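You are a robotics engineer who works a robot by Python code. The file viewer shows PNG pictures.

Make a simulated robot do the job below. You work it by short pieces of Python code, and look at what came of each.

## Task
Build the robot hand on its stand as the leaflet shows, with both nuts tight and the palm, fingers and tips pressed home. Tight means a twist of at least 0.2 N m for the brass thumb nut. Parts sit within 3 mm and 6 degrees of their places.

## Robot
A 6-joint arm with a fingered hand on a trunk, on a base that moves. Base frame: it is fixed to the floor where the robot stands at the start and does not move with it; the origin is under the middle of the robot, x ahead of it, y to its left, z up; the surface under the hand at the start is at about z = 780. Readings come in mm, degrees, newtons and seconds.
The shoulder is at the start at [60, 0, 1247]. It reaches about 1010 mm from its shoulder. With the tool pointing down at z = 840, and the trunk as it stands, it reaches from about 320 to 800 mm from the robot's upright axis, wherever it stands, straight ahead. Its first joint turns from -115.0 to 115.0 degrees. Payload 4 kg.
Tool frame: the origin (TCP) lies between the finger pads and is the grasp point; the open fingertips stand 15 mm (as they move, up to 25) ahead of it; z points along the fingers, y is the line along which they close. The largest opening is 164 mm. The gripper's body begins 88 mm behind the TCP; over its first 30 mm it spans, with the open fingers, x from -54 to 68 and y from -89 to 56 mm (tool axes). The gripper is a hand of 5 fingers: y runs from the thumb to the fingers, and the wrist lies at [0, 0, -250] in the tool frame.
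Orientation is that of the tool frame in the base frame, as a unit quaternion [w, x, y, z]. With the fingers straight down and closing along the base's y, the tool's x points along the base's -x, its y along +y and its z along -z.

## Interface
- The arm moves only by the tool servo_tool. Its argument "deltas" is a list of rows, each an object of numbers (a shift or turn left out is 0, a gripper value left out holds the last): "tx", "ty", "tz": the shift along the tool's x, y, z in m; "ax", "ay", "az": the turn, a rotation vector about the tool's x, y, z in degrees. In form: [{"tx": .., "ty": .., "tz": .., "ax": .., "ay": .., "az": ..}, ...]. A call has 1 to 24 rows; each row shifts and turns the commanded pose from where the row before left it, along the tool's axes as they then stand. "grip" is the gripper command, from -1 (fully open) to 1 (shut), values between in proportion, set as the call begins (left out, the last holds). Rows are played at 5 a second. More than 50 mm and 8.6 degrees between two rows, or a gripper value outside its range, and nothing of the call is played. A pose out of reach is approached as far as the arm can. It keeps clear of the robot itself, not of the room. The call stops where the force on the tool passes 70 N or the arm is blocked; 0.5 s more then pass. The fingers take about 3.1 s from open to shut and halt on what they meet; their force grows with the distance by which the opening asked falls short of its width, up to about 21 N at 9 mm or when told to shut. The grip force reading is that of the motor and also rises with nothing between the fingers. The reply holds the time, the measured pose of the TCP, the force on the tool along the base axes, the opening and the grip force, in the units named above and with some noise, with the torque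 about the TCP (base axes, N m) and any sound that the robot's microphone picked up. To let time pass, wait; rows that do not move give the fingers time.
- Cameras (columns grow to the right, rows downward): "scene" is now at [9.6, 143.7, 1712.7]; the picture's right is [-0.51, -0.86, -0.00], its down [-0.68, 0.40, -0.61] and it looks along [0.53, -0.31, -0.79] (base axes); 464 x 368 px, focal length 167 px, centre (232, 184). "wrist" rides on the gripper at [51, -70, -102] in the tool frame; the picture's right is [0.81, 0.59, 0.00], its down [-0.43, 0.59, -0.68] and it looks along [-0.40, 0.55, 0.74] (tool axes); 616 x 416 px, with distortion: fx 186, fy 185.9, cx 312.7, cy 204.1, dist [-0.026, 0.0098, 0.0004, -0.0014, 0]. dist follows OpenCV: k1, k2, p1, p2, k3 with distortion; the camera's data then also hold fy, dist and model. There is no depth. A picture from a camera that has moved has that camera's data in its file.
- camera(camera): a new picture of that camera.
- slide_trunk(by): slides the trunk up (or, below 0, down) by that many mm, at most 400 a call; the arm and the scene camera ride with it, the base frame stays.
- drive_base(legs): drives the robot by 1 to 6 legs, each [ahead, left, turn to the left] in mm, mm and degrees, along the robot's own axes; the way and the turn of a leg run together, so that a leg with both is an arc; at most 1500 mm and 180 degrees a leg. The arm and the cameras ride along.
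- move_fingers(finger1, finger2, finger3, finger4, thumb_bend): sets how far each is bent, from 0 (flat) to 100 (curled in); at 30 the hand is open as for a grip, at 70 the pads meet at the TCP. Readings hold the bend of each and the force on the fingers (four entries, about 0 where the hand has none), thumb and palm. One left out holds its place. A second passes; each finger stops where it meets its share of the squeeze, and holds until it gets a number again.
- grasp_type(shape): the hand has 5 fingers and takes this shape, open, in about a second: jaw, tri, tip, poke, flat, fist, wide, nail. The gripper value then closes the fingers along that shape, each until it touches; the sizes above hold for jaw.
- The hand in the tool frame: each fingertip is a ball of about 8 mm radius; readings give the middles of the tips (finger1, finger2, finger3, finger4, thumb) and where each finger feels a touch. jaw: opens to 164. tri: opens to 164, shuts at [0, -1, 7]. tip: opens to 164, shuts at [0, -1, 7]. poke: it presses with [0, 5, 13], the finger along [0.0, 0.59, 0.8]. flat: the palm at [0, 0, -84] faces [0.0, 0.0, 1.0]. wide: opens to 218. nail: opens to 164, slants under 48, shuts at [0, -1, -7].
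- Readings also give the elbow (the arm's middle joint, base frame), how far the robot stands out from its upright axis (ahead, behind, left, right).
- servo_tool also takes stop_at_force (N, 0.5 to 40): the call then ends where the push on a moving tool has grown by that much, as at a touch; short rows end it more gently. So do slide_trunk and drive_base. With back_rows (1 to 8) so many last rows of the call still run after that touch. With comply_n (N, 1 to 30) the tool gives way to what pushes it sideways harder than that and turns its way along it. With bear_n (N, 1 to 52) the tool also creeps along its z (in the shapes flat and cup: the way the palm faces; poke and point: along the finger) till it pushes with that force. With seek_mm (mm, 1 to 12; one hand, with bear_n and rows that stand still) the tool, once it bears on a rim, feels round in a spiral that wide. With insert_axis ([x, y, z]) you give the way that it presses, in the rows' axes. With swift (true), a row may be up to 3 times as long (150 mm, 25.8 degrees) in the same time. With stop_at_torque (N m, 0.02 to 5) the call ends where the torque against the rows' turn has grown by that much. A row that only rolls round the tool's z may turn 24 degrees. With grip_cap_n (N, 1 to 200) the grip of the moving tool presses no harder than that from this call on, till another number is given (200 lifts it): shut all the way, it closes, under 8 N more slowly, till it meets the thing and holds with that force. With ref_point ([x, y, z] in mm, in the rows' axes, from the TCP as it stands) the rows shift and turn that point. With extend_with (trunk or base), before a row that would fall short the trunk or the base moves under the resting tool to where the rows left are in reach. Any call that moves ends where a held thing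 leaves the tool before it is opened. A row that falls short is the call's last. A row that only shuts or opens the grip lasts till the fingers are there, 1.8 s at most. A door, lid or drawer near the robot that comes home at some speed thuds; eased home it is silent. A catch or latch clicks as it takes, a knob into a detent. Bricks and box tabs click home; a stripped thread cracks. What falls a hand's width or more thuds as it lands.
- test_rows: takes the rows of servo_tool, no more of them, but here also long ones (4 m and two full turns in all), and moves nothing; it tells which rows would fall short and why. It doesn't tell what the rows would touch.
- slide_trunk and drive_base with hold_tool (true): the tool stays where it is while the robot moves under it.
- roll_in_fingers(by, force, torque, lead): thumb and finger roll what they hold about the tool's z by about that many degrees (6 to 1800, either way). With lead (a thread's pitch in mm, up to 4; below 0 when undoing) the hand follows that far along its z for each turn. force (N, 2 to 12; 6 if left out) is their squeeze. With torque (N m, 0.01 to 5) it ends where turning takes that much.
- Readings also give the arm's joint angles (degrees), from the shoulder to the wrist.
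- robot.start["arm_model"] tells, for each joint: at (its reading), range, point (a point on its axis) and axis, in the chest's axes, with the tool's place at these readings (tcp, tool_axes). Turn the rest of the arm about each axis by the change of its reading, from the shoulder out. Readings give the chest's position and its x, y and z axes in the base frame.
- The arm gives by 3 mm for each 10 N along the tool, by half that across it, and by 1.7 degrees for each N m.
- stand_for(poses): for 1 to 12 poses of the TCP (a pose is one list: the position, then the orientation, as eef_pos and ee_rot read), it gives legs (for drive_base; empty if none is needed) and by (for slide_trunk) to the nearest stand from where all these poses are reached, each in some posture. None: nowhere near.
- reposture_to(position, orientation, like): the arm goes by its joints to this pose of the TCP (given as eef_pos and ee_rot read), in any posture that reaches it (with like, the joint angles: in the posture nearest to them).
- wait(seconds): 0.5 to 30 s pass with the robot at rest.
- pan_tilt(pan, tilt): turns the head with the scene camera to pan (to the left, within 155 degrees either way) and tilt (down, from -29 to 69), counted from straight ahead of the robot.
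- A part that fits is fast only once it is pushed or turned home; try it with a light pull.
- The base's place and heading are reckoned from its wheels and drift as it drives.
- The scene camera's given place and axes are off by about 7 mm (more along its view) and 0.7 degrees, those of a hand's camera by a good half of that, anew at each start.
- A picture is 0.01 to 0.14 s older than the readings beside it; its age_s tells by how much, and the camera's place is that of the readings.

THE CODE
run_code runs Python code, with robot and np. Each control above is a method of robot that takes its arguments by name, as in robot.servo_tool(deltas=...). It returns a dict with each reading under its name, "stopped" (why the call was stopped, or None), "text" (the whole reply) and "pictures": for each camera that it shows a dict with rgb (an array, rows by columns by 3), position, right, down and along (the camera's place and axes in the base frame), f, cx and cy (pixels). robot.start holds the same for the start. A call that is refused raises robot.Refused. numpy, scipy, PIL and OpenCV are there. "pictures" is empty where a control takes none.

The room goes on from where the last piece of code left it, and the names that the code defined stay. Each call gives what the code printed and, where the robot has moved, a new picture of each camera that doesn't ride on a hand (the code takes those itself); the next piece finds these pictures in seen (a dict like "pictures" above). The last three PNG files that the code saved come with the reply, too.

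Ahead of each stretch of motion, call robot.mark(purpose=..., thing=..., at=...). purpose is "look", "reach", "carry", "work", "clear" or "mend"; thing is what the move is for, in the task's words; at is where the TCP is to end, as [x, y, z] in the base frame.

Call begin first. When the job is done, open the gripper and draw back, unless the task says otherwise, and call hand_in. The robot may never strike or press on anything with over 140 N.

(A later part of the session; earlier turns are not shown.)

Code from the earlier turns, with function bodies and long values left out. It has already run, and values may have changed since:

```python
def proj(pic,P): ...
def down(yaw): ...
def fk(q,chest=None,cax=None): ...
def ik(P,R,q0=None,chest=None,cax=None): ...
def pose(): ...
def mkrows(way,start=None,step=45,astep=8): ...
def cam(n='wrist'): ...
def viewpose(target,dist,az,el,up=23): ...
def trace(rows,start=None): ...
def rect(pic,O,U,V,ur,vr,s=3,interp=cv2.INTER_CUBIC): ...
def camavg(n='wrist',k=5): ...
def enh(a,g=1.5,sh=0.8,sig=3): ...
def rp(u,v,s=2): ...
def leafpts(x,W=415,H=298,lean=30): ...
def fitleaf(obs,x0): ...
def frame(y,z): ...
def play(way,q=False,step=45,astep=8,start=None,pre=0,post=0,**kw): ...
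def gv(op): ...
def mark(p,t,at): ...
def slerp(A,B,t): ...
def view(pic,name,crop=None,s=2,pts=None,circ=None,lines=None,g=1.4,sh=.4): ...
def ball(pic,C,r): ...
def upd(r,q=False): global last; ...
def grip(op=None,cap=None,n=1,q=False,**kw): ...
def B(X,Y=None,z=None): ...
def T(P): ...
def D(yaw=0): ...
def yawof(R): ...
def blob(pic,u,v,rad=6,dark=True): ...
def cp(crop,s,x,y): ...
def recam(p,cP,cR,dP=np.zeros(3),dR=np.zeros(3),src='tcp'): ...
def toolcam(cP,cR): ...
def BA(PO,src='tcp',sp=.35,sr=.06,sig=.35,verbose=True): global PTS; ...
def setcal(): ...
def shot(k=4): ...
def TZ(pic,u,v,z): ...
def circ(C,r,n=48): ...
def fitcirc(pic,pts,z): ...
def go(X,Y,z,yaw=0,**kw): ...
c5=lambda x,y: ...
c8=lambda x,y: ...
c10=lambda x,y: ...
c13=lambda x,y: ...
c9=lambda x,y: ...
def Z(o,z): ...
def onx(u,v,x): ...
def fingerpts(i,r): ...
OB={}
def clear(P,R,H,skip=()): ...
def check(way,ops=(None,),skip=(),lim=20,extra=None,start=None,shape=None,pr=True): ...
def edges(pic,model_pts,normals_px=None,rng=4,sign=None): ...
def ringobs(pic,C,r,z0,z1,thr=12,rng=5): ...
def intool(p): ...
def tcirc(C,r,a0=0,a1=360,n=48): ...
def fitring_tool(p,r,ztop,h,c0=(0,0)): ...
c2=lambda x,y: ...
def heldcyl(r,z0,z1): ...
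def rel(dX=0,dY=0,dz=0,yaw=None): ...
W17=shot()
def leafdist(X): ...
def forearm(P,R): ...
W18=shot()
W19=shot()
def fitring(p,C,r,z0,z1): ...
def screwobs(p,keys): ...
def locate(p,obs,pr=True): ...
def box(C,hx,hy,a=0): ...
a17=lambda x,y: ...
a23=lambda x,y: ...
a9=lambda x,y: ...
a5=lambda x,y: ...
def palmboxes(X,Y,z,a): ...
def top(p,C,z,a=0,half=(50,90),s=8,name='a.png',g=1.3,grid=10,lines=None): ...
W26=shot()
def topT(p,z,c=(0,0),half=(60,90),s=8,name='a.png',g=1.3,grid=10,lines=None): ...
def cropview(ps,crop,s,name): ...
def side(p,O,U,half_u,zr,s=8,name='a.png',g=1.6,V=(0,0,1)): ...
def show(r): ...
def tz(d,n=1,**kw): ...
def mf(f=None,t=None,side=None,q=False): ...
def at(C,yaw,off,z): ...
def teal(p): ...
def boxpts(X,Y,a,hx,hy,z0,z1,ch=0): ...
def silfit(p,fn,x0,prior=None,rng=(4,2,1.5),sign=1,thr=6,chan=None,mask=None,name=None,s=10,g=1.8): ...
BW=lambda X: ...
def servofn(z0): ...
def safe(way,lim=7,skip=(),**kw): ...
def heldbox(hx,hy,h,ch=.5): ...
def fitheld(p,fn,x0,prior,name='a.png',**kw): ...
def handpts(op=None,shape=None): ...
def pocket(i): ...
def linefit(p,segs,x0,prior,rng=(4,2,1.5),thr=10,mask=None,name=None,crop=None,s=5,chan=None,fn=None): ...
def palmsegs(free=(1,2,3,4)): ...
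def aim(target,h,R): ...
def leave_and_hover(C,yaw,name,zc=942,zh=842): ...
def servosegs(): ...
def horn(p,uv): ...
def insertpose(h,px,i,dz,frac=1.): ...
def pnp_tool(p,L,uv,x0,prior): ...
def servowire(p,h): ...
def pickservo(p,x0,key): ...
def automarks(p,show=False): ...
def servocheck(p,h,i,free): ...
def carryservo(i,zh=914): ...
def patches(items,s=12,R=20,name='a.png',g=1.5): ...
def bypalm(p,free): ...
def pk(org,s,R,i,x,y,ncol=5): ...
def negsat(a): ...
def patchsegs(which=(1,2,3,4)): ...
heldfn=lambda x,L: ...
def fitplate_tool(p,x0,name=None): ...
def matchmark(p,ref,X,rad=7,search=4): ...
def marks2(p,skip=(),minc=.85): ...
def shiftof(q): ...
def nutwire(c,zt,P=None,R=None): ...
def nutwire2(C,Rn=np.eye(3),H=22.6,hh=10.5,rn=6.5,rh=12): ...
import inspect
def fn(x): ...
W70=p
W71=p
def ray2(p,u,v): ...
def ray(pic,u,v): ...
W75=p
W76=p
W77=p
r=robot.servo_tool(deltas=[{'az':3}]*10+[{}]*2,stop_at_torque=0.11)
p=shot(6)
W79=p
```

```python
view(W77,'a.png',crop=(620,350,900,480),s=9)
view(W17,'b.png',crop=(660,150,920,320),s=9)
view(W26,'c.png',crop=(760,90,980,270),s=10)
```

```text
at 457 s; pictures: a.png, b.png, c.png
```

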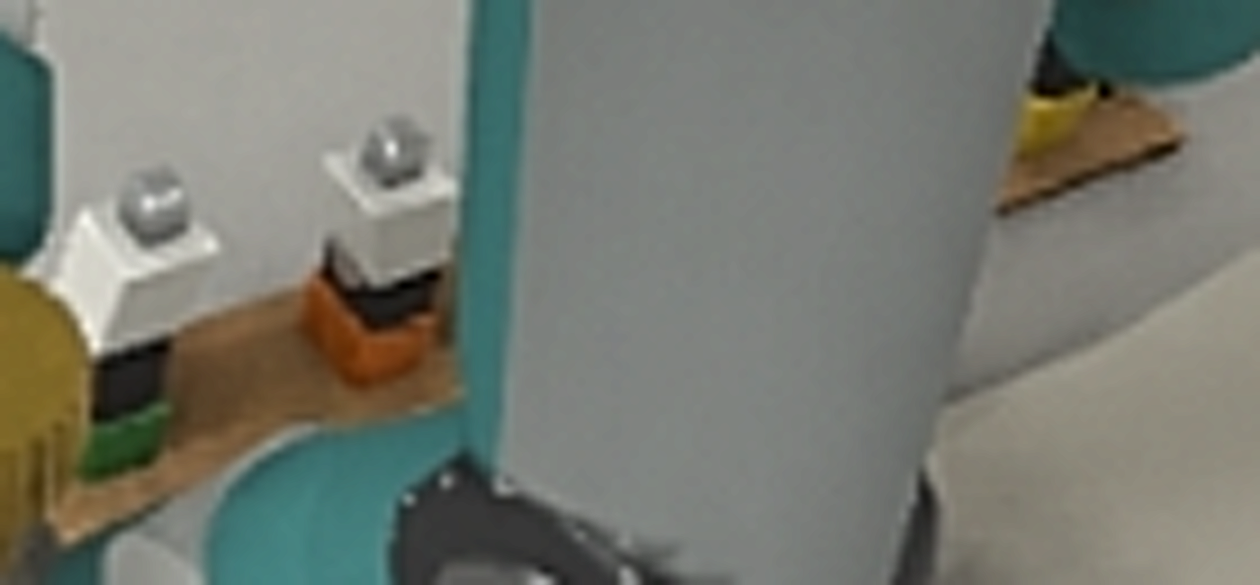

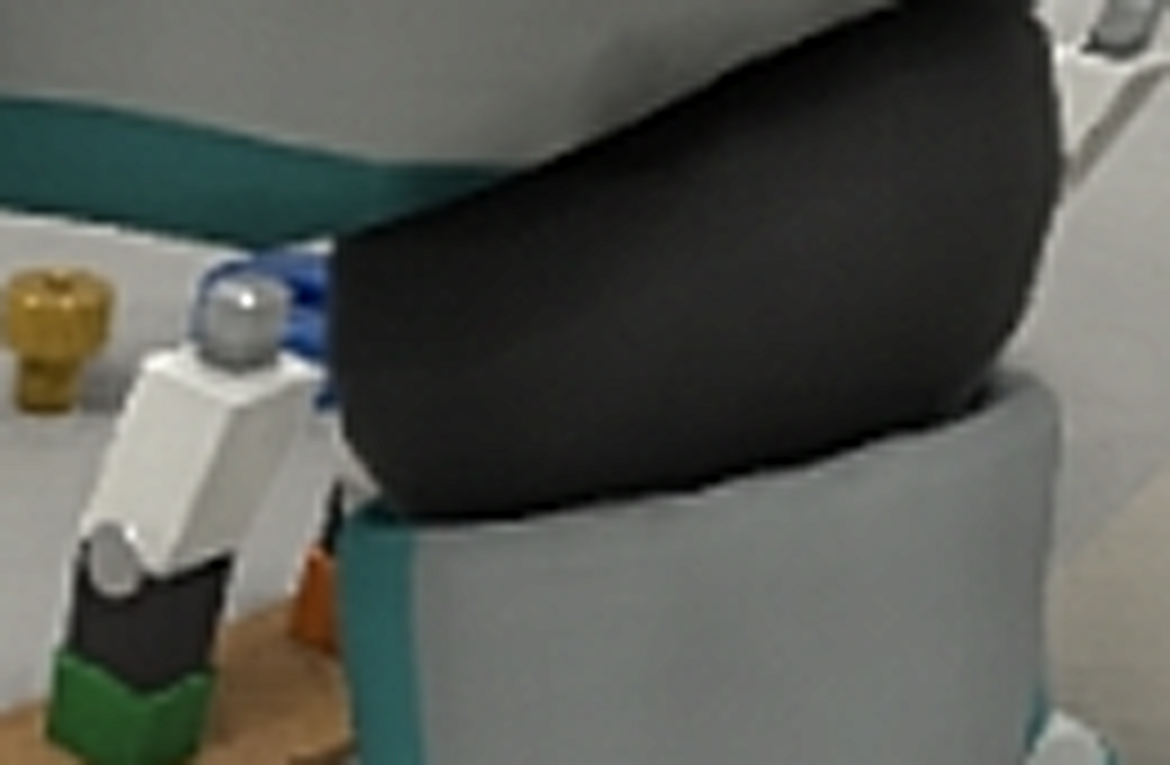

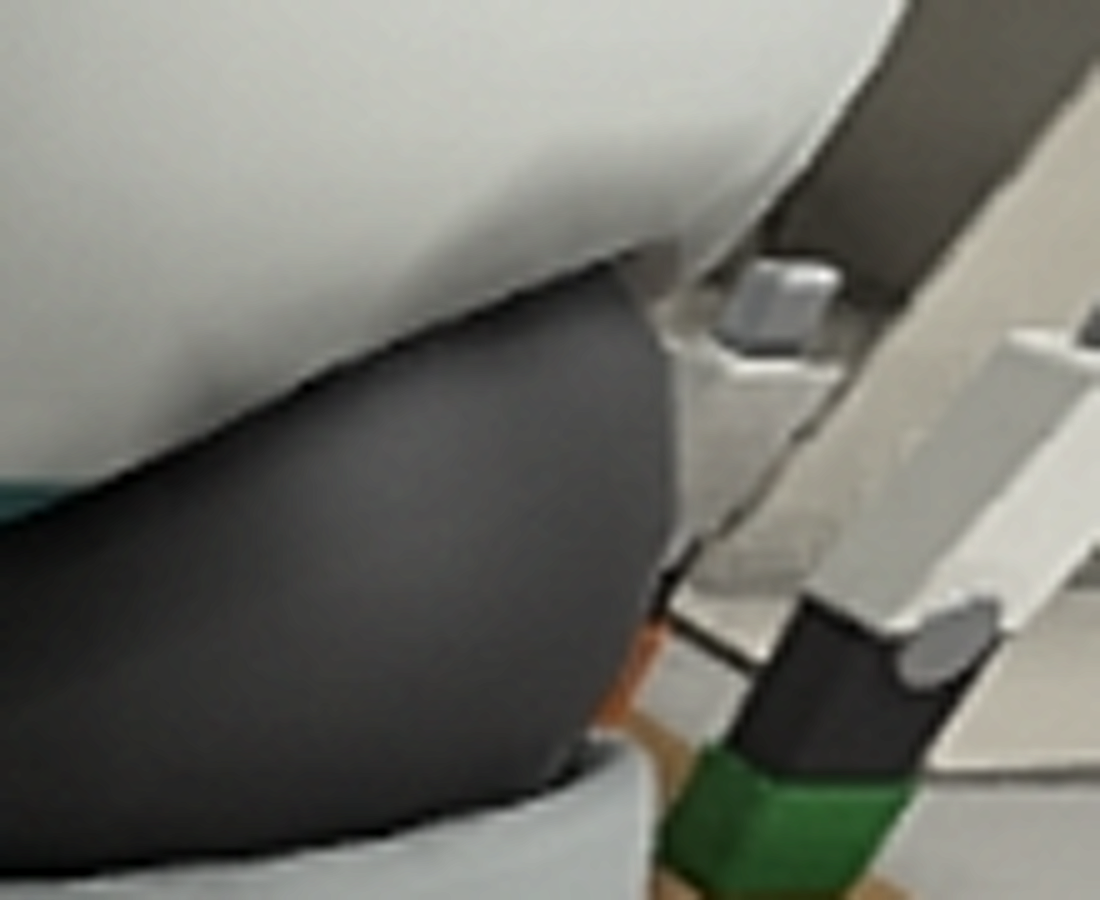

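```python
from scipy.optimize import least_squares
OBS=[]
def add(pic,crop,s,col,d):
    for k,(x,y) in d.items():
        u2=crop[0]+x*2/s; v2=crop[1]+y*2/s
        OBS.append((pic,col,k,np.array(rp(u2,v2))))
# keys: part + sx + sy ; parts: b0 b1 k0 k1 w0 w1 p0 p1, pin
add('W70',(780,400),5,'y',{'b0++':(437,322),'b1++':(497,282),'b1-+':(645,365),'k0++':(507,282),'k0-+':(627,358),'k1+-':(628,180),'w0++':(607,222),'w1++':(873,145),'w1-+':(1080,232),'w1+-':(908,88),'p0++':(937,146),'p0-+':(1032,185),'pin':(668,265)})
add('W19',(760,480),5,'y',{'b0++':(326,252),'b0-+':(474,373),'b1++':(388,210),'b1-+':(563,333),'k0++':(399,210),'k0-+':(540,323),'k1+-':(556,84),'w0++':(515,152),'w1++':(850,72),'w1-+':(1165,228),'p0++':(947,76),'p0-+':(1092,145),'pin':(592,213)})
add('W70',(780,400),5,'b',{'b0++':(289,518),'b0-+':(415,630),'b1++':(350,490),'w0++':(401,478),'w0+-':(440,412),'w1++':(578,473),'w1+-':(617,397),'w1-+':(760,600),'p0++':(640,481),'p0-+':(723,536),'p1++':(712,463),'p1-+':(792,510),'pin':(461,535)})
add('W19',(760,480),5,'b',{'b0++':(85,540),'b0-+':(232,712),'w0++':(191,521),'w0+-':(273,413),'w1++':(390,576),'w1+-':(475,437),'w1-+':(650,824),'p0++':(483,592),'p0-+':(595,700),'p1++':(575,588),'p1-+':(697,690),'pin':(264,613)})
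add('W70',(780,400),5,'r',{'b0++':(87,790),'b0-+':(218,945),'w0++':(214,783),'w0+-':(281,679),'w1++':(446,848),'w1+-':(520,708),'w1-+':(708,1082),'p0++':(537,858),'p0-+':(652,968),'p1++':(628,863),'p1-+':(748,960),'pin':(283,868)})
add('W71',(860,380),5,'r',{'b0++':(108,828),'b0-+':(328,1060),'b1++':(210,812),'b1-+':(512,1082),'k1++':(365,790),'w0++':(380,822),'w0+-':(448,676),'pin':(530,960)})
add('W71',(860,380),5,'b',{'b0++':(326,488),'b0-+':(528,632),'b1++':(428,440),'b1-+':(680,595),'w0++':(531,417),'w0+-':(572,336),'w1++':(885,392),'pin':(640,492)})
add('W71',(860,380),5,'y',{'b0++':(473,262),'b1++':(573,200),'b1-+':(790,306),'k0++':(585,200),'k0-+':(762,294),'k1+-':(795,58),'w0++':(772,107)})
add('W18',(700,330),7,'y',{'w1++':(1053,30),'w1-+':(1150,72),'pin':(933,155),'p0++':(1087,36),'p0-+':(1135,52)})
add('W18',(700,330),7,'r',{'w1++':(722,332),'w1-+':(832,395),'w1--':(878,346),'p0++':(767,330),'p0-+':(817,362)})
add('W18',(700,330),7,'b',{'w1-+':(937,287),'w1--':(977,250),'p0++':(876,234),'p0-+':(920,258)})
add('W18',(700,330),7,'g',{'b0++':(98,860),'b0-+':(195,952),'pin':(205,822)})
add('W75',(260,700),7,'g',{'w1-+':(808,127),'w1--':(657,167),'w1++':(810,333),'w1+-':(650,380),'w0++':(876,405),'w0+-':(727,452),'b0-+':(912,197)})
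add('W75',(260,700),7,'o',{'w1-+':(357,327),'w1--':(187,378),'b0-+':(485,319)})
add('W77',(620,350),9,'g',{'w1++':(85,210),'w1-+':(125,275),'w1--':(220,245),'b0-+':(85,480),'b0--':(160,457),'b1--':(172,405)})
add('W77',(620,350),9,'o',{'w1++':(322,158),'w1-+':(370,214),'b0++':(303,325),'b0-+':(358,390),'b0--':(422,365),'b1-+':(362,343),'pin':(345,268)})
add('W17',(660,150),9,'g',{'w1++':(148,355),'w1-+':(232,403),'w1--':(325,377),'b1++':(58,652),'b1-+':(143,708),'b1--':(217,672),'b0++':(45,728),'pin':(113,560),'w0-+':(165,575)})
add('W26',(760,90),10,'g',{'w1+-':(1010,338),'k1+-':(803,595),'w0++':(890,637),'pin':(950,643),'b1++':(770,785),'b1-+':(920,780),'b1+-':(705,745),'b0+-':(660,845)})
add('W26',(760,90),10,'o',{'w1++':(728,368),'w1-+':(845,372)})
cols='goryb'; picsN=['W70','W19','W71','W18','W75','W77','W17','W26']
def fpoint(G,F,k):
    b,hb,kk,w,g,lg,py,zb=G[:8]; X,Y,a,hp,L,th,ph=F
    if k=='pin': v=np.array([0,py,hp])
    else:
        sx=1 if k[2]=='+' else -1; sy=1 if k[3]=='+' else -1; q=k[:2]
        t=np.radians(th); f=np.radians(ph)
        ax=np.array([-np.sin(t),0,np.cos(t)]); ex=np.array([np.cos(t),0,np.sin(t)]); ey=np.array([0,1.,0])
        ax2=np.array([-np.sin(f),0,np.cos(f)]); ex2=np.array([np.cos(f),0,np.sin(f)])
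        c=np.array([0,0,hp]); top_=c+L*ax
        v={'b0':lambda:np.array([sx*b,sy*b,0]),'b1':lambda:np.array([sx*b,sy*b,hb]),'k0':lambda:np.array([sx*kk,sy*kk,hb]),'k1':lambda:np.array([sx*kk,sy*kk,hp]),
           'w0':lambda:c+sx*w*ex+sy*w*ey,'w1':lambda:top_+sx*w*ex2+sy*w*ey,'p0':lambda:top_+sx*g*ex2+sy*g*ey,'p1':lambda:top_+lg*ax2+sx*g*ex2+sy*g*ey}[q]()
    ca,sa=np.cos(np.radians(a)),np.sin(np.radians(a))
    return np.array([X+ca*v[0]-sa*v[1],Y+sa*v[0]+ca*v[1],zb+v[2]])
G0=[10,10,9,9,4,8,9.5,786.5]
F0={'g':[682,-172,0,25,30,12,5],'o':[682,-225,0,20,22,0,0],'r':[682,-278,0,25,30,12,5],'b':[682,-330,0,22,25,12,5],'y':[682,-383,0,30,35,12,5]}
def unpack(x):
    G=x[:8]; F={c:x[8+7*i:15+7*i] for i,c in enumerate(cols)}; S={n:x[43+3*i:46+3*i] for i,n in enumerate(picsN)}
    return G,F,S
def res(x):
    G,F,S=unpack(x); out=[]
    for n,c,k,uv in OBS:
        q=fpoint(G,F[c],k)+S[n]
        out+=list((np.ravel(proj(globals()[n],B(*q)))-uv)/0.5)
    for n in picsN: out+=list(S[n]/1.0)
    for c in cols: out+=[F[c][2]/3,(F[c][6])/20,(F[c][5]-10)/30]
    return np.array(out)
x0=np.array(G0+sum([F0[c] for c in cols],[])+[0]*3*len(picsN),float)
sol=least_squares(res,x0,loss='soft_l1')
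G,F,S=unpack(sol.x); print('b,hb,k,w,g,lg,py,zb',G.round(1))
for c in cols: print(c,'X,Y,a,hp,L,th,ph',F[c].round(1))
print({n:S[n].round(1) for n in S})
rr=res(sol.x)[:2*len(OBS)].reshape(-1,2)*.5; print(np.sqrt((rr**2).mean()))
for o,e in zip(OBS,rr):
    if np.hypot(*e)>1.2: print(o[:3],e.round(1))
```

```text
b,hb,k,w,g,lg,py,zb [  9.8  15.8   8.5   8.5   3.6   9.3   9.3 786.9]
g X,Y,a,hp,L,th,ph [ 680.9 -169.9    0.2   33.5   29.6   15.6    1.8]
o X,Y,a,hp,L,th,ph [ 681.3 -225.4    0.1   26.8   23.5    7.5    3.9]
r X,Y,a,hp,L,th,ph [ 682.5 -289.7    1.    29.7   29.    16.9    0.4]
y X,Y,a,hp,L,th,ph [ 683.1 -410.1   -1.1   35.1   33.5   14.6   -1. ]
b X,Y,a,hp,L,th,ph [ 682.9 -349.9    0.7   22.2   24.8   19.7    0.4]
{'W70': array([0.5, 0.1, 1.1]), 'W19': array([0.8, 0.5, 0.5]), 'W71': array([ 0.8, -0.4, -0.2]), 'W18': array([-0.4, -0.8,  0.5]), 'W75': array([ 0.2,  0.6, -0.8]), 'W77': array([-0.2,  0.3, -0.1]), 'W17': array([-1.3, -0.9, -0.7]), 'W26': array([-0.7,  0.4, -0.1])}
1.279500642314557
('W70', 'y', 'b1-+') [ 3.  -0.4]
('W70', 'y', 'pin') [ 2.  -0.3]
('W19', 'y', 'b0-+') [2.  0.3]
('W19', 'y', 'b1-+') [ 3.  -0.9]
('W19', 'y', 'w0++') [-0.   1.2]
('W19', 'y', 'p0-+') [ 3.1 -0. ]
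('W19', 'y', 'pin') [3.  0.2]
('W70', 'b', 'b0++') [-0.1 -1.5]
('W70', 'b', 'w0+-') [-1.8  0.6]
('W70', 'b', 'w1+-') [-1.2  0.4]
('W70', 'b', 'p0-+') [1.5 0.5]
('W70', 'b', 'p1++') [0.7 1.1]
('W70', 'b', 'pin') [2.7 0.2]
('W19', 'b', 'b0++') [ 0.4 -1.2]
('W19', 'b', 'p0-+') [0.9 1.8]
('W19', 'b', 'pin') [2.9 1. ]
('W70', 'r', 'b0++') [ 0.6 -1.9]
('W70', 'r', 'b0-+') [-0.6 -1.2]
('W70', 'r', 'p0-+') [2.1 2.6]
('W70', 'r', 'p1-+') [-0.7 -1.2]
('W70', 'r', 'pin') [1.9 1.2]
('W71', 'r', 'b0++') [-0.3 -2.7]
('W71', 'r', 'b0-+') [-1.4 -0.2]
('W71', 'r', 'b1++') [-0.2 -3. ]
('W71', 'r', 'b1-+') [ 3.1 -0.8]
('W71', 'r', 'k1++') [ 2.9 -5. ]
('W71', 'r', 'w0+-') [-0.6  1.7]
('W71', 'r', 'pin') [8.  3.6]
('W71', 'b', 'b0++') [-0.9 -1.3]
('W71', 'b', 'b1++') [-1.2 -1.1]
('W71', 'b', 'b1-+') [1.7 0.3]
('W71', 'b', 'pin') [ 7.4 -0. ]
('W71', 'y', 'b0++') [-1.2  0.2]
('W71', 'y', 'b1-+') [1.  1.4]
('W71', 'y', 'k0++') [-1.5 -0.4]
('W71', 'y', 'k0-+') [-2.2  1.3]
('W71', 'y', 'k1+-') [ 2.5 -0.1]
('W75', 'g', 'w0++') [1.3 0.2]
('W75', 'o', 'w1-+') [ 1.8 -0.1]
('W75', 'o', 'b0-+') [-5.9  0.5]
('W77', 'g', 'b0--') [-1.1  0.7]
('W77', 'o', 'w1++') [-2.   0.4]
('W77', 'o', 'w1-+') [-2.3 -0.5]
('W77', 'o', 'b0++') [ 2.8 -0.3]
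('W77', 'o', 'b0-+') [ 3.2 -0.5]
('W77', 'o', 'b1-+') [2.  0.2]
('W77', 'o', 'pin') [1.8 0.1]
('W17', 'g', 'b1--') [-1.1  1.2]
('W17', 'g', 'w0-+') [ 1.2 -2.5]
('W26', 'g', 'w0++') [-0.4  1.4]
('W26', 'g', 'b1++') [-2.1 -0.3]
('W26', 'g', 'b1-+') [-1.2 -0.6]
('W26', 'g', 'b1+-') [-0.1  1.4]
('W26', 'g', 'b0+-') [1.7 0.2]
at 457 s; pictures: none, as the robot has not moved
```

```python
def fpoint(G,F,k):
    b,hb,kk,w,g,lg,py,zb,tk,tw=G[:10]; X,Y,a,px,pyy,hp,tx,ty,ht=F
    c=np.array([px,pyy,hp]); top_=np.array([tx,ty,ht])
    if k=='pin': v=c+[0,py,0]
    else:
        sx=1 if k[2]=='+' else -1; sy=1 if k[3]=='+' else -1; q=k[:2]
        s=np.array([sx,sy,0.])
        v={'b0':lambda:s*b,'b1':lambda:s*b+[0,0,hb],'k0':lambda:s*kk+[0,0,hb],'k1':lambda:c+s*kk+[0,0,sx*tk],
           'w0':lambda:c+s*w+[0,0,sx*tw],'w1':lambda:top_+s*w,'p0':lambda:top_+s*g,'p1':lambda:top_+s*g+[0,0,lg]}[q]()
    ca,sa=np.cos(np.radians(a)),np.sin(np.radians(a))
    return np.array([X+ca*v[0]-sa*v[1],Y+sa*v[0]+ca*v[1],zb+v[2]])
G0=[10,15,8.5,8.5,3.6,9,9.3,786.8,0,0]
F0={c:[F[c][0],F[c][1],0,-2,0,F[c][3],-8,0,F[c][3]+F[c][4]] for c in cols}
def unpack(x):
    G=x[:10]; F={c:x[10+9*i:19+9*i] for i,c in enumerate(cols)}; S={n:x[55+3*i:58+3*i] for i,n in enumerate(picsN)}
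    return G,F,S
def res(x):
    G,F,S=unpack(x); out=[]
    for n,c,k,uv in OBS:
        q=fpoint(G,F[c],k)+S[n]
        out+=list((np.ravel(proj(globals()[n],B(*q)))-uv)/0.5)
    for n in picsN: out+=list(S[n]/1.0)
    for c in cols: out+=[F[c][2]/3,F[c][4]/5,F[c][7]/10,(F[c][3]+2)/5]
    return np.array(out)
x0=np.array(G0+sum([list(F0[c]) for c in cols],[])+[0]*3*len(picsN),float)
sol=least_squares(res,x0,loss='soft_l1')
G,F,S=unpack(sol.x); print('b,hb,k,w,g,lg,py,zb,tk,tw',G.round(1))
for c in cols: print(c,'X,Y,a,pin xyz,top xyz',F[c].round(1))
print({n:S[n].round(1) for n in S})
rr=res(sol.x)[:2*len(OBS)].reshape(-1,2)*.5; print(np.sqrt((rr**2).mean()))
for o,e in zip(OBS,rr):
    if np.hypot(*e)>1.2: print(o[:3],e.round(1))
names=[n for n in globals() if n[0]=='W' and n[1:].isdigit()]
L9=np.array([429.6,-221,780])+np.array([0.018,-1,0])*60+np.array([.5,.009,.866])*60
for n in sorted(names,key=lambda s:int(s[1:])):
    w=globals()[n]
    if not isinstance(w,dict) or 'dist' not in w: continue
    d=B(*L9)-np.array(w['position']); 
    if d@np.array(w['along'])<0.3*np.linalg.norm(d): continue
    u,v=np.ravel(proj(w,B(*L9))); c=T(np.array(w['position']))
    if 0<u<616 and 0<v<416 and (c-L9)@np.array([-.866,0,.5])>0: print(n,c.round(0),round(np.linalg.norm(d)),(round((615-u)*2),round((415-v)*2)))
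```

```text
b,hb,k,w,g,lg,py,zb,tk,tw [ 10.1  16.2   8.8   8.5   3.6   9.4   9.6 786.3  -1.2  -0.2]
g X,Y,a,pin xyz,top xyz [ 680.8 -170.7   -0.4    0.3    2.    35.7   -7.7    1.1   63.1]
o X,Y,a,pin xyz,top xyz [ 681.  -231.     0.1   -0.7    1.4   27.2   -2.     8.3   51.7]
r X,Y,a,pin xyz,top xyz [ 682.4 -291.3    0.4   -0.     2.4   33.6   -8.4    1.6   58.2]
y X,Y,a,pin xyz,top xyz [ 683.1 -411.    -0.8   -0.3    2.3   38.2   -8.4    1.2   68.3]
b X,Y,a,pin xyz,top xyz [ 682.9 -351.1    0.5   -0.2    2.    26.4   -8.2    1.6   46.6]
{'W70': array([0.5, 0. , 1. ]), 'W19': array([0.7, 0.3, 0.5]), 'W71': array([ 0.7, -0.1, -0.1]), 'W18': array([-0.5, -0.8,  0.4]), 'W75': array([-0. ,  0.4,  0.3]), 'W77': array([ 0.1,  0.8, -0.8]), 'W17': array([-1.7, -0.9, -1.1]), 'W26': array([-0.5,  0.2, -0.3])}
0.7929293520004311
('W70', 'y', 'b1-+') [ 2.6 -0.6]
('W70', 'y', 'k1+-') [-1.7  0.4]
('W70', 'y', 'p0-+') [ 1.3 -0.3]
('W19', 'y', 'b0-+') [1.6 0.3]
('W19', 'y', 'b1-+') [ 2.2 -0.8]
('W19', 'y', 'k1+-') [-1.4  0.5]
('W19', 'y', 'p0-+') [3.2 0. ]
('W70', 'b', 'w0+-') [-1.4  0.5]
('W70', 'b', 'p0-+') [1.6 0.4]
('W70', 'b', 'p1++') [0.9 1.2]
('W19', 'b', 'p0-+') [0.9 1.6]
('W19', 'b', 'p1++') [0.8 1. ]
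('W70', 'r', 'b0-+') [-1.3 -0.1]
('W70', 'r', 'p0-+') [2.  2.4]
('W70', 'r', 'p1-+') [-0.7 -1.2]
('W71', 'r', 'b0-+') [-1.9  0.7]
('W71', 'r', 'b1-+') [2.  0.2]
('W71', 'r', 'k1++') [ 0.4 -6.4]
('W71', 'y', 'k0-+') [-2.7  1. ]
('W18', 'g', 'b0-+') [-0.  -1.4]
('W77', 'g', 'b0--') [-1.4  0.2]
('W77', 'g', 'b1--') [-1.1  0.4]
('W77', 'o', 'b0--') [-1.3  0.2]
('W17', 'g', 'b1--') [-2.   0.6]
('W17', 'g', 'b0++') [ 0.4 -1.4]
('W17', 'g', 'w0-+') [ 1.2 -0.3]
('W26', 'g', 'b1+-') [0.9 1.4]
('W26', 'g', 'b0+-') [2.7 0.1]
W0 [ 444. -321. 1224.] 395 (616, 692)
W1 [ 302. -526. 1067.] 375 (211, 710)
W2 [ 309. -331. 1019.] 246 (515, 659)
W3 [ 286.  -20. 1058.] 387 (904, 491)
W4 [ 410. -156. 1060.] 265 (743, 617)
W5 [ 586. -266. 1209.] 397 (599, 689)
W6 [ 562. -264. 1158.] 342 (599, 675)
W7 [ 562. -264. 1158.] 342 (598, 675)
W8 [ 548. -211. 1157.] 344 (637, 620)
W9 [ 505.   34. 1064.] 393 (984, 490)
W10 [547.  41. 997.] 371 (1200, 471)
W16 [518.  25. 992.] 350 (1105, 440)
W21 [519.  23. 989.] 347 (1110, 440)
W22 [516.  27. 953.] 335 (1172, 403)
W23 [516.  27. 953.] 335 (1171, 403)
W27 [518.  25. 989.] 348 (1122, 444)
W28 [522.  25. 974.] 343 (1150, 422)
W29 [522.  24. 972.] 341 (1153, 419)
W30 [523.  25. 969.] 341 (1163, 413)
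W31 [523.  24. 973.] 341 (1152, 421)
W32 [ 519.   31. 1045.] 381 (1032, 492)
W35 [ 535.  -14. 1022.] 335 (1068, 522)
W36 [ 532.  -13. 1003.] 325 (1078, 492)
W37 [ 531.  -14. 1002.] 324 (1080, 493)
W40 [520.  26. 997.] 353 (1072, 525)
W41 [522.  26. 988.] 349 (1093, 519)
W42 [523.  27. 987.] 350 (1096, 518)
W44 [ 526.   37. 1010.] 370 (1109, 473)
W45 [ 525.   36. 1000.] 364 (1123, 462)
W47 [ 530.   62. 1020.] 396 (1100, 450)
W48 [ 529.   61. 1004.] 389 (1130, 438)
W49 [ 530.   64. 1052.] 415 (1065, 485)
W52 [ 519.   24. 1044.] 376 (1028, 493)
W53 [ 520.   26. 1019.] 364 (1052, 467)
W54 [ 518.   32. 1054.] 388 (1023, 499)
W57 [ 516.   91. 1055.] 437 (1044, 456)
W58 [ 516.   89. 1049.] 432 (1057, 452)
W73 [ 500.  -70. 1056.] 310 (1032, 686)
W74 [ 502.  -68. 1044.] 303 (1066, 691)
W77 [ 504.  -57. 1040.] 308 (1042, 634)
W78 [ 505.  -58. 1041.] 308 (1044, 641)
at 457 s; pictures: none, as the robot has not moved
```

```python
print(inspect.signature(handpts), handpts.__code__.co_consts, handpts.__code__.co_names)
H=handpts(30); print(H.shape if hasattr(H,'shape') else type(H)); print(np.round(H,0)[:60] if hasattr(H,'shape') else H)
for n in ('W35','W36','W37','W40','W41','W42','W44','W45','W47','W48'):
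    print(n,np.round(globals()[n]['tips'],1).tolist())
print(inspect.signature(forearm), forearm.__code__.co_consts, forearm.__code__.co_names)
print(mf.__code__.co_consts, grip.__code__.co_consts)
```

```text
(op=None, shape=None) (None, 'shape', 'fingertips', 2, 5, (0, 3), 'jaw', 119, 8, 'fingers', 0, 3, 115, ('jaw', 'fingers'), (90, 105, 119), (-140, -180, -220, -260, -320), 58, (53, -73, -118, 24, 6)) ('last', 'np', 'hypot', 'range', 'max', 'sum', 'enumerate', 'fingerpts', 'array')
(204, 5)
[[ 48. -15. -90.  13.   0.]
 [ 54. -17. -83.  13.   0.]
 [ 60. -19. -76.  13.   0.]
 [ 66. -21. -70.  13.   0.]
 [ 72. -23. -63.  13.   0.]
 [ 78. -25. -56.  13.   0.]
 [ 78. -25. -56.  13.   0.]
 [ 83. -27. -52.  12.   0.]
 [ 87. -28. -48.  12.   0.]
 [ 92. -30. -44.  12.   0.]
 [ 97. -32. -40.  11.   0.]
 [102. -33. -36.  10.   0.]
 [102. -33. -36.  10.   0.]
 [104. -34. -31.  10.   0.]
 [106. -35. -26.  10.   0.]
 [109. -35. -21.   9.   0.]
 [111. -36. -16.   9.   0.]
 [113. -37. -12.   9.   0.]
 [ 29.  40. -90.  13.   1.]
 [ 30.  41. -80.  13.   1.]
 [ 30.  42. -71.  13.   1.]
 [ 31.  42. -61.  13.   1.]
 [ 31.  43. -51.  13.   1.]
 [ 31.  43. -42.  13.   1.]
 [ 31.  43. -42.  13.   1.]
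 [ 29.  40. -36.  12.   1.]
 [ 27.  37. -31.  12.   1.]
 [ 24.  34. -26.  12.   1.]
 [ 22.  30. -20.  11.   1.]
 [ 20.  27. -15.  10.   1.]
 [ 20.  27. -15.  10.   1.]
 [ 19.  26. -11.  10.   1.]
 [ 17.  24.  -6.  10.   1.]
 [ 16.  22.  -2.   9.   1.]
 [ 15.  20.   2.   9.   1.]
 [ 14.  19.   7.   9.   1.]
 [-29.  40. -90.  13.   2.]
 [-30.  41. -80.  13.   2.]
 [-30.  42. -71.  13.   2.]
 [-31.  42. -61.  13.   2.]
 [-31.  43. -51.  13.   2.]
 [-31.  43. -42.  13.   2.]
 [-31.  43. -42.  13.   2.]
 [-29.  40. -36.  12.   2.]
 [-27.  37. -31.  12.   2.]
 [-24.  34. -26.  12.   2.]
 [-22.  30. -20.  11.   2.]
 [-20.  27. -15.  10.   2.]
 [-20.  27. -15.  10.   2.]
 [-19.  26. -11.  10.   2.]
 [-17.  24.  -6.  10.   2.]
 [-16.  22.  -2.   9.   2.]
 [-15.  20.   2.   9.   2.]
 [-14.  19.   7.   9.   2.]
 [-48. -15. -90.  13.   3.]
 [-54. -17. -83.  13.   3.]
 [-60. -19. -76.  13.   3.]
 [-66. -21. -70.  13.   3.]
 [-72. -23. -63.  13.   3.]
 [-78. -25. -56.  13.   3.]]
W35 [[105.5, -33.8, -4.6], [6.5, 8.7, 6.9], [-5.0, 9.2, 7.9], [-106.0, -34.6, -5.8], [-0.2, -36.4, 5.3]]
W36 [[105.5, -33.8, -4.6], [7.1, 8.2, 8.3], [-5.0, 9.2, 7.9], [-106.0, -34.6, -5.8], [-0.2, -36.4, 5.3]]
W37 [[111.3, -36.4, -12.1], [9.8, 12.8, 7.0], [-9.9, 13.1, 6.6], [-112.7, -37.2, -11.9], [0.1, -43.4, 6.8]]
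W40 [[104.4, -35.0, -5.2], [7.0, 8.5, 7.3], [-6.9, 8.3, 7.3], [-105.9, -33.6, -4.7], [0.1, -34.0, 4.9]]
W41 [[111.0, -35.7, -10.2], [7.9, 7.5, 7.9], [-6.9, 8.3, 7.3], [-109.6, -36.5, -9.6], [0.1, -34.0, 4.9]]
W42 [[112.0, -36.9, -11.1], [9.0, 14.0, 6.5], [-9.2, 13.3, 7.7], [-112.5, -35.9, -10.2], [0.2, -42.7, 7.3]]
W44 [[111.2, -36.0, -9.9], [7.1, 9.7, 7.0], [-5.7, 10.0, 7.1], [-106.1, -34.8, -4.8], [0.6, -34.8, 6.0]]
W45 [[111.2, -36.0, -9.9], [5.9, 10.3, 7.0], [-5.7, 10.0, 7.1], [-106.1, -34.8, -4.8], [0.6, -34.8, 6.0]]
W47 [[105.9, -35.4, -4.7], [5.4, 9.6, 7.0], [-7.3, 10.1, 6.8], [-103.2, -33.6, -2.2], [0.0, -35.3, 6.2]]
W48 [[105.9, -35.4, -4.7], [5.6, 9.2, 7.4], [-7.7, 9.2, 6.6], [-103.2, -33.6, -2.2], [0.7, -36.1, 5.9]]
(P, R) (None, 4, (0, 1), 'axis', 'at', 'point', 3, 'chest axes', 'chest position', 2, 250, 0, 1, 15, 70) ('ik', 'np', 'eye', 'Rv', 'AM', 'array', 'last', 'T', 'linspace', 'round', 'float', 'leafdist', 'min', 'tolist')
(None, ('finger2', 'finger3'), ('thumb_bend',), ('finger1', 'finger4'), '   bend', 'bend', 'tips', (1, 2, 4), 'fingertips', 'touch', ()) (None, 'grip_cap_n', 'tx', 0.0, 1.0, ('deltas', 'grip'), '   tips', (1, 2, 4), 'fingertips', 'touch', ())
at 457 s; pictures: none, as the robot has not moved
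```

```python
print('plate back-left',TZ(W75,430,668,784),TZ(W76,437,716,784),TZ(W79,478,503,784))
print('strut foot',TZ(W75,277,688,784),TZ(W18,700+962*2/7,330+770*2/7,784))
print('far corner',TZ(W79,294,318,784),TZ(W70,1216,408,784))
view(W79,'a.png',crop=(130,0,530,400),s=5)
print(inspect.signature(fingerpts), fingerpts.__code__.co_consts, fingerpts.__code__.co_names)
print(np.round(H[60:],0)[::6])
```

```text
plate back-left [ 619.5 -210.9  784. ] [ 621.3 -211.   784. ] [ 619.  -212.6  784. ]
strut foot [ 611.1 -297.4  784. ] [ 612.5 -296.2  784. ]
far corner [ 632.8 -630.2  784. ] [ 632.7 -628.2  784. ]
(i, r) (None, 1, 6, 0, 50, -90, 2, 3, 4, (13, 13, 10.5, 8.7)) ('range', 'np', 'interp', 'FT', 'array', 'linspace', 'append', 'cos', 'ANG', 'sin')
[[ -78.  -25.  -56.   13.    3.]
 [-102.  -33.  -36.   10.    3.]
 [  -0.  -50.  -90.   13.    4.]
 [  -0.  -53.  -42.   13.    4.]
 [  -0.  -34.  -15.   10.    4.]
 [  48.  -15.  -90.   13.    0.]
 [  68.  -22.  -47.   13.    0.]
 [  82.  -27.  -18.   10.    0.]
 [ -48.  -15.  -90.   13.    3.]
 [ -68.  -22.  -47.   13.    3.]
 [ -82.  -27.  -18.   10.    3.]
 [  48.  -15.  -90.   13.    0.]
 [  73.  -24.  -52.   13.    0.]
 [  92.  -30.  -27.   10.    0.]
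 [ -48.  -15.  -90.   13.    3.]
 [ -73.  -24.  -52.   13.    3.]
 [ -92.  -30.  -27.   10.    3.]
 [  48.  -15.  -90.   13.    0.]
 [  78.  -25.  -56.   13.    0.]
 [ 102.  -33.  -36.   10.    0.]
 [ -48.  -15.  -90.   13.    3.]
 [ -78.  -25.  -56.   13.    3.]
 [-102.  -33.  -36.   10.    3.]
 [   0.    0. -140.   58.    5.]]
at 457 s; pictures: a.png
```

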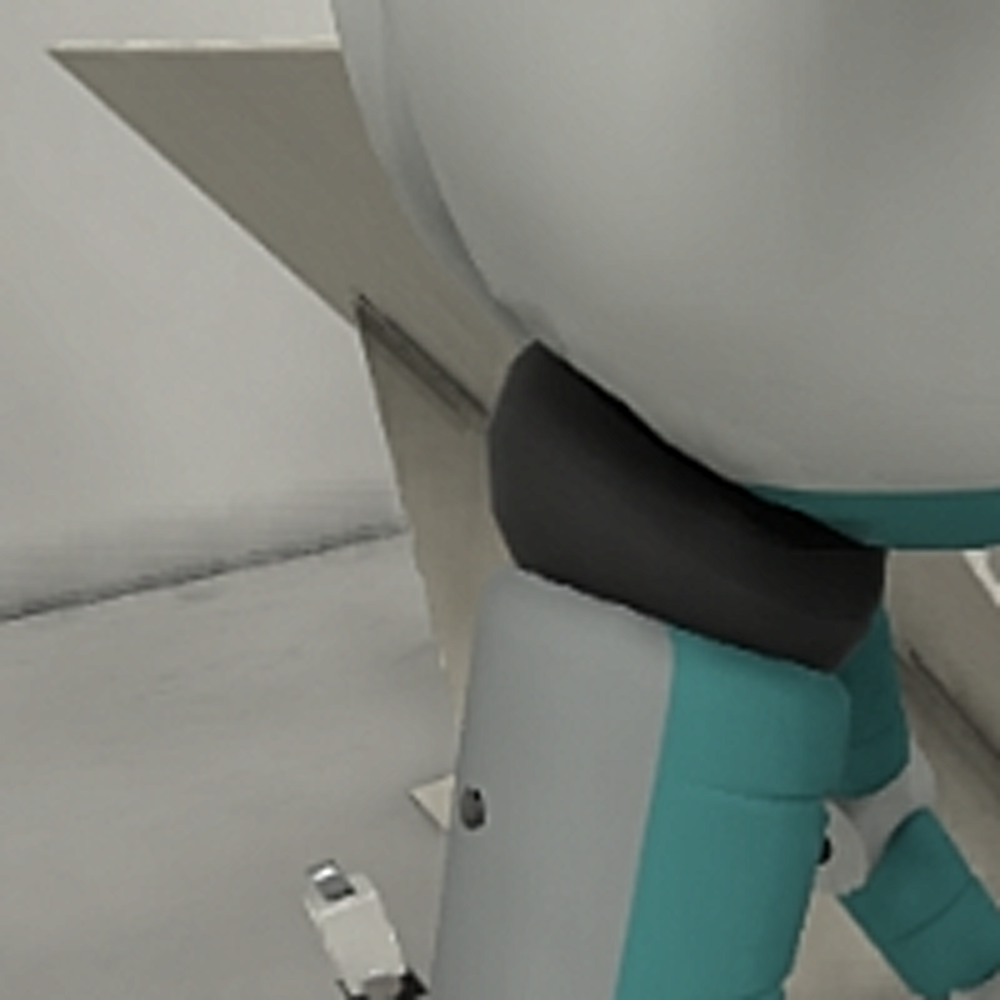

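```python
c,d=ray2(W79,*rp(130+362*2/5,298*2/5)); print('apex',c+d*(-545-c[1])/d[1])
for nm,Ys,Xf in (('strutA',-297,613),('strutB',-545,621)):
    for j,z in enumerate(range(784,985,20)):
        xe=Xf+(548-Xf)*(z-784)/200
        OB[f'{nm}{j}']=(xe-20,Ys,z,z+20,20,3,0)
OB['foot']=(530,-422,780,785,97,211,1.7)
OB.pop('rackf',None)
ZR=786.4
FING={'g':dict(X=680.9,Y=-169.7,hp=35,tx=-8,ty=0,ht=63),'o':dict(X=681.3,Y=-230,hp=27,tx=0,ty=8,ht=51.7),'r':dict(X=682.2,Y=-290.2,hp=33,tx=-8,ty=0,ht=58.2),
      'b':dict(X=682.8,Y=-350.1,hp=26,tx=-8,ty=0,ht=46.6),'y':dict(X=683.2,Y=-410,hp=38,tx=-8,ty=0,ht=68.3)}
def putf(c,X,Y,z,tip=False):
    f=FING[c]; popf(c)
    OB[f'F{c}base']=(X,Y,z,z+16,10,10,0); OB[f'F{c}k']=(X,Y,z+16,z+f['hp'],8.8,8.8,0)
    for j in range(4):
        t=(j+.5)/4; OB[f'F{c}w{j}']=(X+f['tx']*t,Y+f['ty']*t,z+f['hp']+(f['ht']-f['hp'])*j/4,z+f['hp']+(f['ht']-f['hp'])*(j+1)/4,8.5+abs(f['tx'])/8,8.5+abs(f['ty'])/8,0)
    OB[f'F{c}p']=(X+f['tx'],Y+f['ty'],z+f['ht'],z+f['ht']+(24 if tip else 9.5),8.5 if tip else 3.7,8.5 if tip else 3.7,0)
def popf(c):
    for k in [k for k in OB if k.startswith('F'+c)]: OB.pop(k)
for c,f in FING.items(): putf(c,f['X'],f['Y'],ZR)
def hand2(rf,rt,ri=119,held=None):
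    pts=[np.array(fingerpts(i,r)) for i,r in enumerate((ri,rf,rf,ri,rt))]
    out=[np.array([list(q[:4])+[i] for q in a]) for i,a in enumerate(pts)]
    out.append(np.array([[0,0,z,58,5] for z in (-140,-180,-220,-260,-320)]+[[53,-73,-118,24,6]],float))
    if held is not None: out.append(held)
    return np.vstack(out)
NM=('f1','f2','f3','f4','th','body','cam','held')
def clr(Hs,P,R,skip=()):
    Wp=np.array([T(P+R@h[:3]) for h in Hs]); out={}
    for k,(X,Y,z0,z1,hx,hy,a) in OB.items():
        if any(k.startswith(s) for s in skip): continue
        ca,sa=np.cos(np.radians(a)),np.sin(np.radians(a)); dx=Wp[:,0]-X; dy=Wp[:,1]-Y
        q=np.c_[np.abs(ca*dx+sa*dy)-hx,np.abs(-sa*dx+ca*dy)-hy,np.abs(Wp[:,2]-(z0+z1)/2)-(z1-z0)/2]
        dd=np.linalg.norm(np.maximum(q,0),axis=1)+np.minimum(q.max(1),0)-Hs[:,3]
        for part in range(8):
            m=Hs[:,4]==part
            if m.any():
                kk=(k[:2] if k[0]=='F' else k.rstrip('0123456789'),NM[part]); out[kk]=min(out.get(kk,1e9),dd[m].min())
    dd=leafdist(Wp)-Hs[:,3]
    for part in range(8):
        m=Hs[:,4]==part
        if m.any(): out[('leaflet',NM[part])]=dd[m].min()
    return out
def sweep(Hs,way,start=None,skip=(),lim=15,ds=4):
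    P0,R0=start if start is not None else pose(); out={}
    for w in way:
        P1,R1=w[:2]; ang=np.degrees(np.arccos(np.clip((np.trace(R0.T@R1)-1)/2,-1,1)))
        n=max(1,int(max(np.linalg.norm(P1-P0)/ds,ang/2)))
        for t in np.linspace(0,1,n+1):
            for k,v in clr(Hs,P0+(P1-P0)*t,slerp(R0,R1,t),skip).items(): out[k]=min(out.get(k,1e9),v)
        P0,R0=P1,R1
    res_={f'{k[0]}/{k[1]}':round(float(v),1) for k,v in sorted(out.items(),key=lambda kv:kv[1]) if v<lim}
    return res_
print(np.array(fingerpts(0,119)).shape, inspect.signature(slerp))
for c in 'bgyr':
    f=FING[c]
    for h in (12,21):
        for ri in (119,100):
            print(c,h,ri,sweep(hand2(20,35,ri),[(B(f['X']+5.3,f['Y'],ZR+h+6.5),D(0))],start=(B(f['X']+5.3,f['Y'],900 if ri==119 else ZR+h+7),D(0)),lim=12))
    print(forearm(B(f['X']+5.3,f['Y'],ZR+19),D(0)))
```

```text
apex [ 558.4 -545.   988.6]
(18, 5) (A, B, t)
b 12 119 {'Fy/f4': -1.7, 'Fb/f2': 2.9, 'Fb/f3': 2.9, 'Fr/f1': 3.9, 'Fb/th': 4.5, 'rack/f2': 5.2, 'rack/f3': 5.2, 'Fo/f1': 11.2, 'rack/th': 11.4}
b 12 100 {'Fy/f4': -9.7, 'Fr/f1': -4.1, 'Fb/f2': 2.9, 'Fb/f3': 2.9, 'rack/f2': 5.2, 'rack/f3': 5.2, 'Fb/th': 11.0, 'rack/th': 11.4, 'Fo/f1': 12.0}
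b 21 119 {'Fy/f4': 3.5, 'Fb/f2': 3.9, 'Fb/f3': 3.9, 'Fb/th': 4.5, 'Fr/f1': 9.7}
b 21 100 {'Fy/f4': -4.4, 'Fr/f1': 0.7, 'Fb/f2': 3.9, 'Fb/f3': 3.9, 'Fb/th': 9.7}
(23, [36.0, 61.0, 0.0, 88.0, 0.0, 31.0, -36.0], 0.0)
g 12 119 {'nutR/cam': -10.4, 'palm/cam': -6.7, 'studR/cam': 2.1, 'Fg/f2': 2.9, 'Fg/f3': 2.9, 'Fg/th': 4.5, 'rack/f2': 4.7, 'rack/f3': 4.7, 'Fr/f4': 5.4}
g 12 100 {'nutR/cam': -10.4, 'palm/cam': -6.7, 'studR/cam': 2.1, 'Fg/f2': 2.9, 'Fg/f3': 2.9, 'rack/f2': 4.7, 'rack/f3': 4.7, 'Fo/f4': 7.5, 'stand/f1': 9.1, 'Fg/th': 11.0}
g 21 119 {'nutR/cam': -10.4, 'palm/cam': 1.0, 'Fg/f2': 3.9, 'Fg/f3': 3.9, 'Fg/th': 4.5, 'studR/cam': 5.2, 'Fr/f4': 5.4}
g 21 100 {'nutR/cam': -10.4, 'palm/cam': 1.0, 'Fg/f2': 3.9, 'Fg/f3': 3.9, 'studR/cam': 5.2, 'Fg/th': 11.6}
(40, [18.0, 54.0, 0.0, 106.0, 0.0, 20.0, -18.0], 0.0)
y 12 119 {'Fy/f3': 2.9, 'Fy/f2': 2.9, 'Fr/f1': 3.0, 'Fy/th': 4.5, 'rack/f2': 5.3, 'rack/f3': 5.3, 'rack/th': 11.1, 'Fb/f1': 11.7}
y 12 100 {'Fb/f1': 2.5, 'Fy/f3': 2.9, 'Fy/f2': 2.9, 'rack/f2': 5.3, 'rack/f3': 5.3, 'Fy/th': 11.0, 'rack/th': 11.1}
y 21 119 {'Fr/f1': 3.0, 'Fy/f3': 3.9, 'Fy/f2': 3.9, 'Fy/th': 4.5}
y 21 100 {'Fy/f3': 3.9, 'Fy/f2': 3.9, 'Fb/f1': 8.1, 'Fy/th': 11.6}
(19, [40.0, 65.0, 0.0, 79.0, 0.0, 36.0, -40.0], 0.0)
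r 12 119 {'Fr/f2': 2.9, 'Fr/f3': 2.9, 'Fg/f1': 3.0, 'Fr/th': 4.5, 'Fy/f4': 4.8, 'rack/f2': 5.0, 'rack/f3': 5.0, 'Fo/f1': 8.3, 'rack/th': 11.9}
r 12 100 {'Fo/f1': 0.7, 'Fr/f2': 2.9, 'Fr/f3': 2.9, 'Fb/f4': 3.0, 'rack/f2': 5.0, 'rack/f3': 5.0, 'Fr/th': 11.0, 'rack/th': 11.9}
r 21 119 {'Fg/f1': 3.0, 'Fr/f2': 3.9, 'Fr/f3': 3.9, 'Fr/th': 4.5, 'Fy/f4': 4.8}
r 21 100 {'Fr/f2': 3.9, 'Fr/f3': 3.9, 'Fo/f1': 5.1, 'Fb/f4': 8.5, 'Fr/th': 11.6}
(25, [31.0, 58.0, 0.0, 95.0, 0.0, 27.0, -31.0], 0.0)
at 457 s; pictures: none, as the robot has not moved
```

```python
from scipy.spatial.transform import Rotation as Rot
EX=B(1,0,0)-B(0,0,0); EY=B(0,1,0)-B(0,0,0); EZ=np.array([0,0,1.])
def lean(R,toY=0,toX=0):
    # wrist leans toward +Y / +X by so many degrees
    return Rot.from_rotvec(-EX*np.radians(toY)+EY*np.radians(toX)).as_matrix()@R
print((lean(D(0),10)@[0,0,-100])@EY,(lean(D(0),0,10)@[0,0,-100])@EX)
OFF=np.array([0,-5.3,6.5])
def gpose(X,Y,z,R,off=OFF): return B(X,Y,z)-R@off,R
Hs=hand2(22,37)
saveOB=dict(OB)
for c,h,rs in (('b',21,(0,3,6)),('g',27,(0,-8,-12,-15)),('y',28,(0,4)),('r',25,(0,-4))):
    f=FING[c]
    for ro in rs:
        P,R=gpose(f['X'],f['Y'],ZR+h,lean(D(0),ro))
        print(c,h,ro,sweep(Hs,[(P,R)],start=(P+[0,0,70],R),lim=16),forearm(P,R))
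    popf(c)
OB.clear(); OB.update(saveOB)
```

```text
17.364817766693037 17.364817766693033
b 21 0 {'Fy/f4': 3.5, 'Fb/f2': 5.6, 'Fb/f3': 5.6, 'Fb/th': 6.5, 'Fr/f1': 9.7, 'Fo/f1': 12.0, 'rack/f2': 14.3, 'rack/f3': 14.3} (26, [36.0, 60.0, 0.0, 88.0, 0.0, 31.0, -36.0], 0.0)
b 21 3 {'Fy/f4': 4.1, 'Fb/f2': 5.4, 'Fb/f3': 5.8, 'Fb/th': 6.5, 'Fr/f1': 9.4, 'Fo/f1': 11.1, 'rack/f2': 13.7, 'rack/f3': 15.0} (27, [35.0, 59.0, 0.0, 90.0, -5.0, 29.0, -30.0], 0.0)
b 21 6 {'Fy/f4': 4.7, 'Fb/f2': 5.2, 'Fb/f3': 6.1, 'Fb/th': 6.5, 'Fr/f1': 8.9, 'Fo/f1': 10.2, 'rack/f2': 13.0, 'rack/f3': 15.6} (27, [34.0, 59.0, 0.0, 92.0, -11.0, 26.0, -24.0], 0.0)
g 27 0 {'nutR/cam': -10.1, 'Fr/f4': 5.4, 'Fg/f2': 6.2, 'Fg/f3': 6.2, 'Fg/th': 6.5, 'palm/cam': 6.5, 'studR/cam': 8.5} (45, [18.0, 52.0, 0.0, 107.0, 0.0, 21.0, -18.0], 0.0)
g 27 -8 {'Fr/f4': 3.1, 'nutR/cam': 5.6, 'Fg/f3': 6.1, 'Fg/f2': 6.2, 'Fg/th': 6.5} (32, [22.0, 53.0, 0.0, 104.0, 17.0, 26.0, -38.0], 0.0)
g 27 -12 {'Fr/f4': 2.3, 'Fg/f3': 6.1, 'Fg/f2': 6.1, 'Fg/th': 6.5, 'nutR/cam': 14.5} (29, [24.0, 54.0, 0.0, 103.0, 22.0, 30.0, -44.0], 0.0)
g 27 -15 {'Fr/f4': 1.7, 'Fg/f3': 6.1, 'Fg/f2': 6.1, 'Fg/th': 6.5} (28, [25.0, 55.0, 0.0, 101.0, 26.0, 33.0, -48.0], 0.0)
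y 28 0 {'Fr/f1': 3.2, 'Fy/f2': 6.2, 'Fy/f3': 6.2, 'Fy/th': 6.5} (28, [40.0, 63.0, 0.0, 80.0, 0.0, 37.0, -40.0], 0.0)
y 28 4 {'Fr/f1': 1.9, 'Fy/f2': 6.2, 'Fy/f3': 6.2, 'Fy/th': 6.5} (28, [39.0, 62.0, 0.0, 83.0, -6.0, 33.0, -34.0], 0.0)
r 25 0 {'Fr/f3': 6.2, 'Fr/f2': 6.2, 'Fr/th': 6.5} (30, [31.0, 56.0, 0.0, 96.0, 0.0, 27.0, -31.0], 0.0)
r 25 -4 {'Fr/f3': 6.2, 'Fr/f2': 6.2, 'Fr/th': 6.5} (29, [32.0, 57.0, 0.0, 94.0, 7.0, 31.0, -38.0], 0.0)
at 457 s; pictures: none, as the robot has not moved
```

```python
mark('clear','right brass nut',B(592,-97,965))
r=mf(63.5,56,side=0); print(r['fingertips'])
P,R=pose(); t=T(P)
way=[(B(t[0],t[1],965),R,25),(B(690,-125,965),D(-55)),(B(712,-245,900),D(0)),(B(682,-350,876),D(0))]
print(sweep(Hs,way,lim=30))
for w in way: print(forearm(*w[:2]))
```

```text
t 458.0 stop  T [591.6 -97.2 936.1] yaw -101.3 tilt [-0.3 -0.2] F [-0.3 -0.5  0.1] M [-0.02, 0.02, -0.04] op 94.7 ff [0.1, 0.0, 0.0, 0.1, 0.0, 0.0]
   bend [10.0, 63.0, 63.0, 9.0, 56.0] tips [[13.6, 17.8, 6.8], [-12.9, 18.7, 5.6], [0.2, -36.2, 6.5]] touch []
[[109.3, -35.2, -7.6], [13.6, 17.8, 6.8], [-12.9, 18.7, 5.6], [-109.1, -35.4, -9.5], [0.2, -36.2, 6.5]]
{'nutR/f3': -4.1, 'nutR/f2': -0.1, 'pegs/th': 2.4, 'palm/th': 11.6, 'palm/f3': 12.6, 'studR/f3': 12.9, 'studR/f2': 13.2, 'palm/f2': 14.4, 'nutR/th': 15.0, 'leaflet/cam': 20.1, 'Fr/th': 21.0, 'Fb/f3': 26.8, 'Fb/f2': 26.8, 'studR/th': 27.4, 'Fy/f4': 27.8, 'Fb/th': 28.8}
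(137, [12.0, 21.0, 0.0, 133.0, -0.0, 26.0, 89.0], 0.0)
(150, [13.0, 31.0, 0.0, 114.0, 0.0, 34.0, 42.0], 0.0)
(94, [25.0, 46.0, 0.0, 100.0, 0.0, 34.0, -25.0], 0.0)
(54, [36.0, 52.0, 0.0, 93.0, 0.0, 35.0, -36.0], 0.0)
at 458 s; pictures: scene
```

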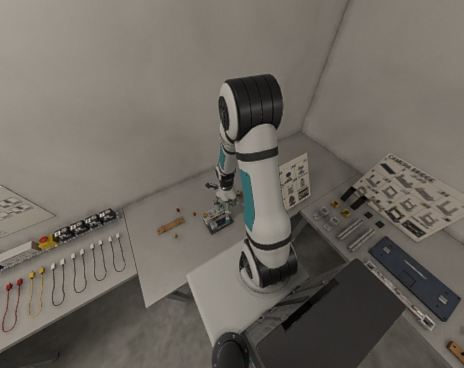

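```python
mark('reach','blue finger',B(688,-350,814))
r=play(way,post=1,grip_cap_n=12)
print(r['fingertips'],r['bend'])
p=shot(6); W80=p; view(p,'a.png')
```

```text
t 462.9 stop  T [ 683.8 -349.3  874.1] yaw 0.2 tilt [0.1 0.2] F [-0.1  0.4 -0.4] M [-0.01, 0.02, -0.02] op 95.7 ff [0.0, 0.0, 0.0, 0.0, 0.0, 0.0]
[[109.2, -35.5, -9.3], [13.6, 17.8, 6.8], [-12.9, 18.7, 5.6], [-112.3, -35.0, -11.1], [0.2, -36.2, 6.5]] [9.0, 63.0, 63.0, 1.0, 56.0]
at 463 s; pictures: scene, a.png
```

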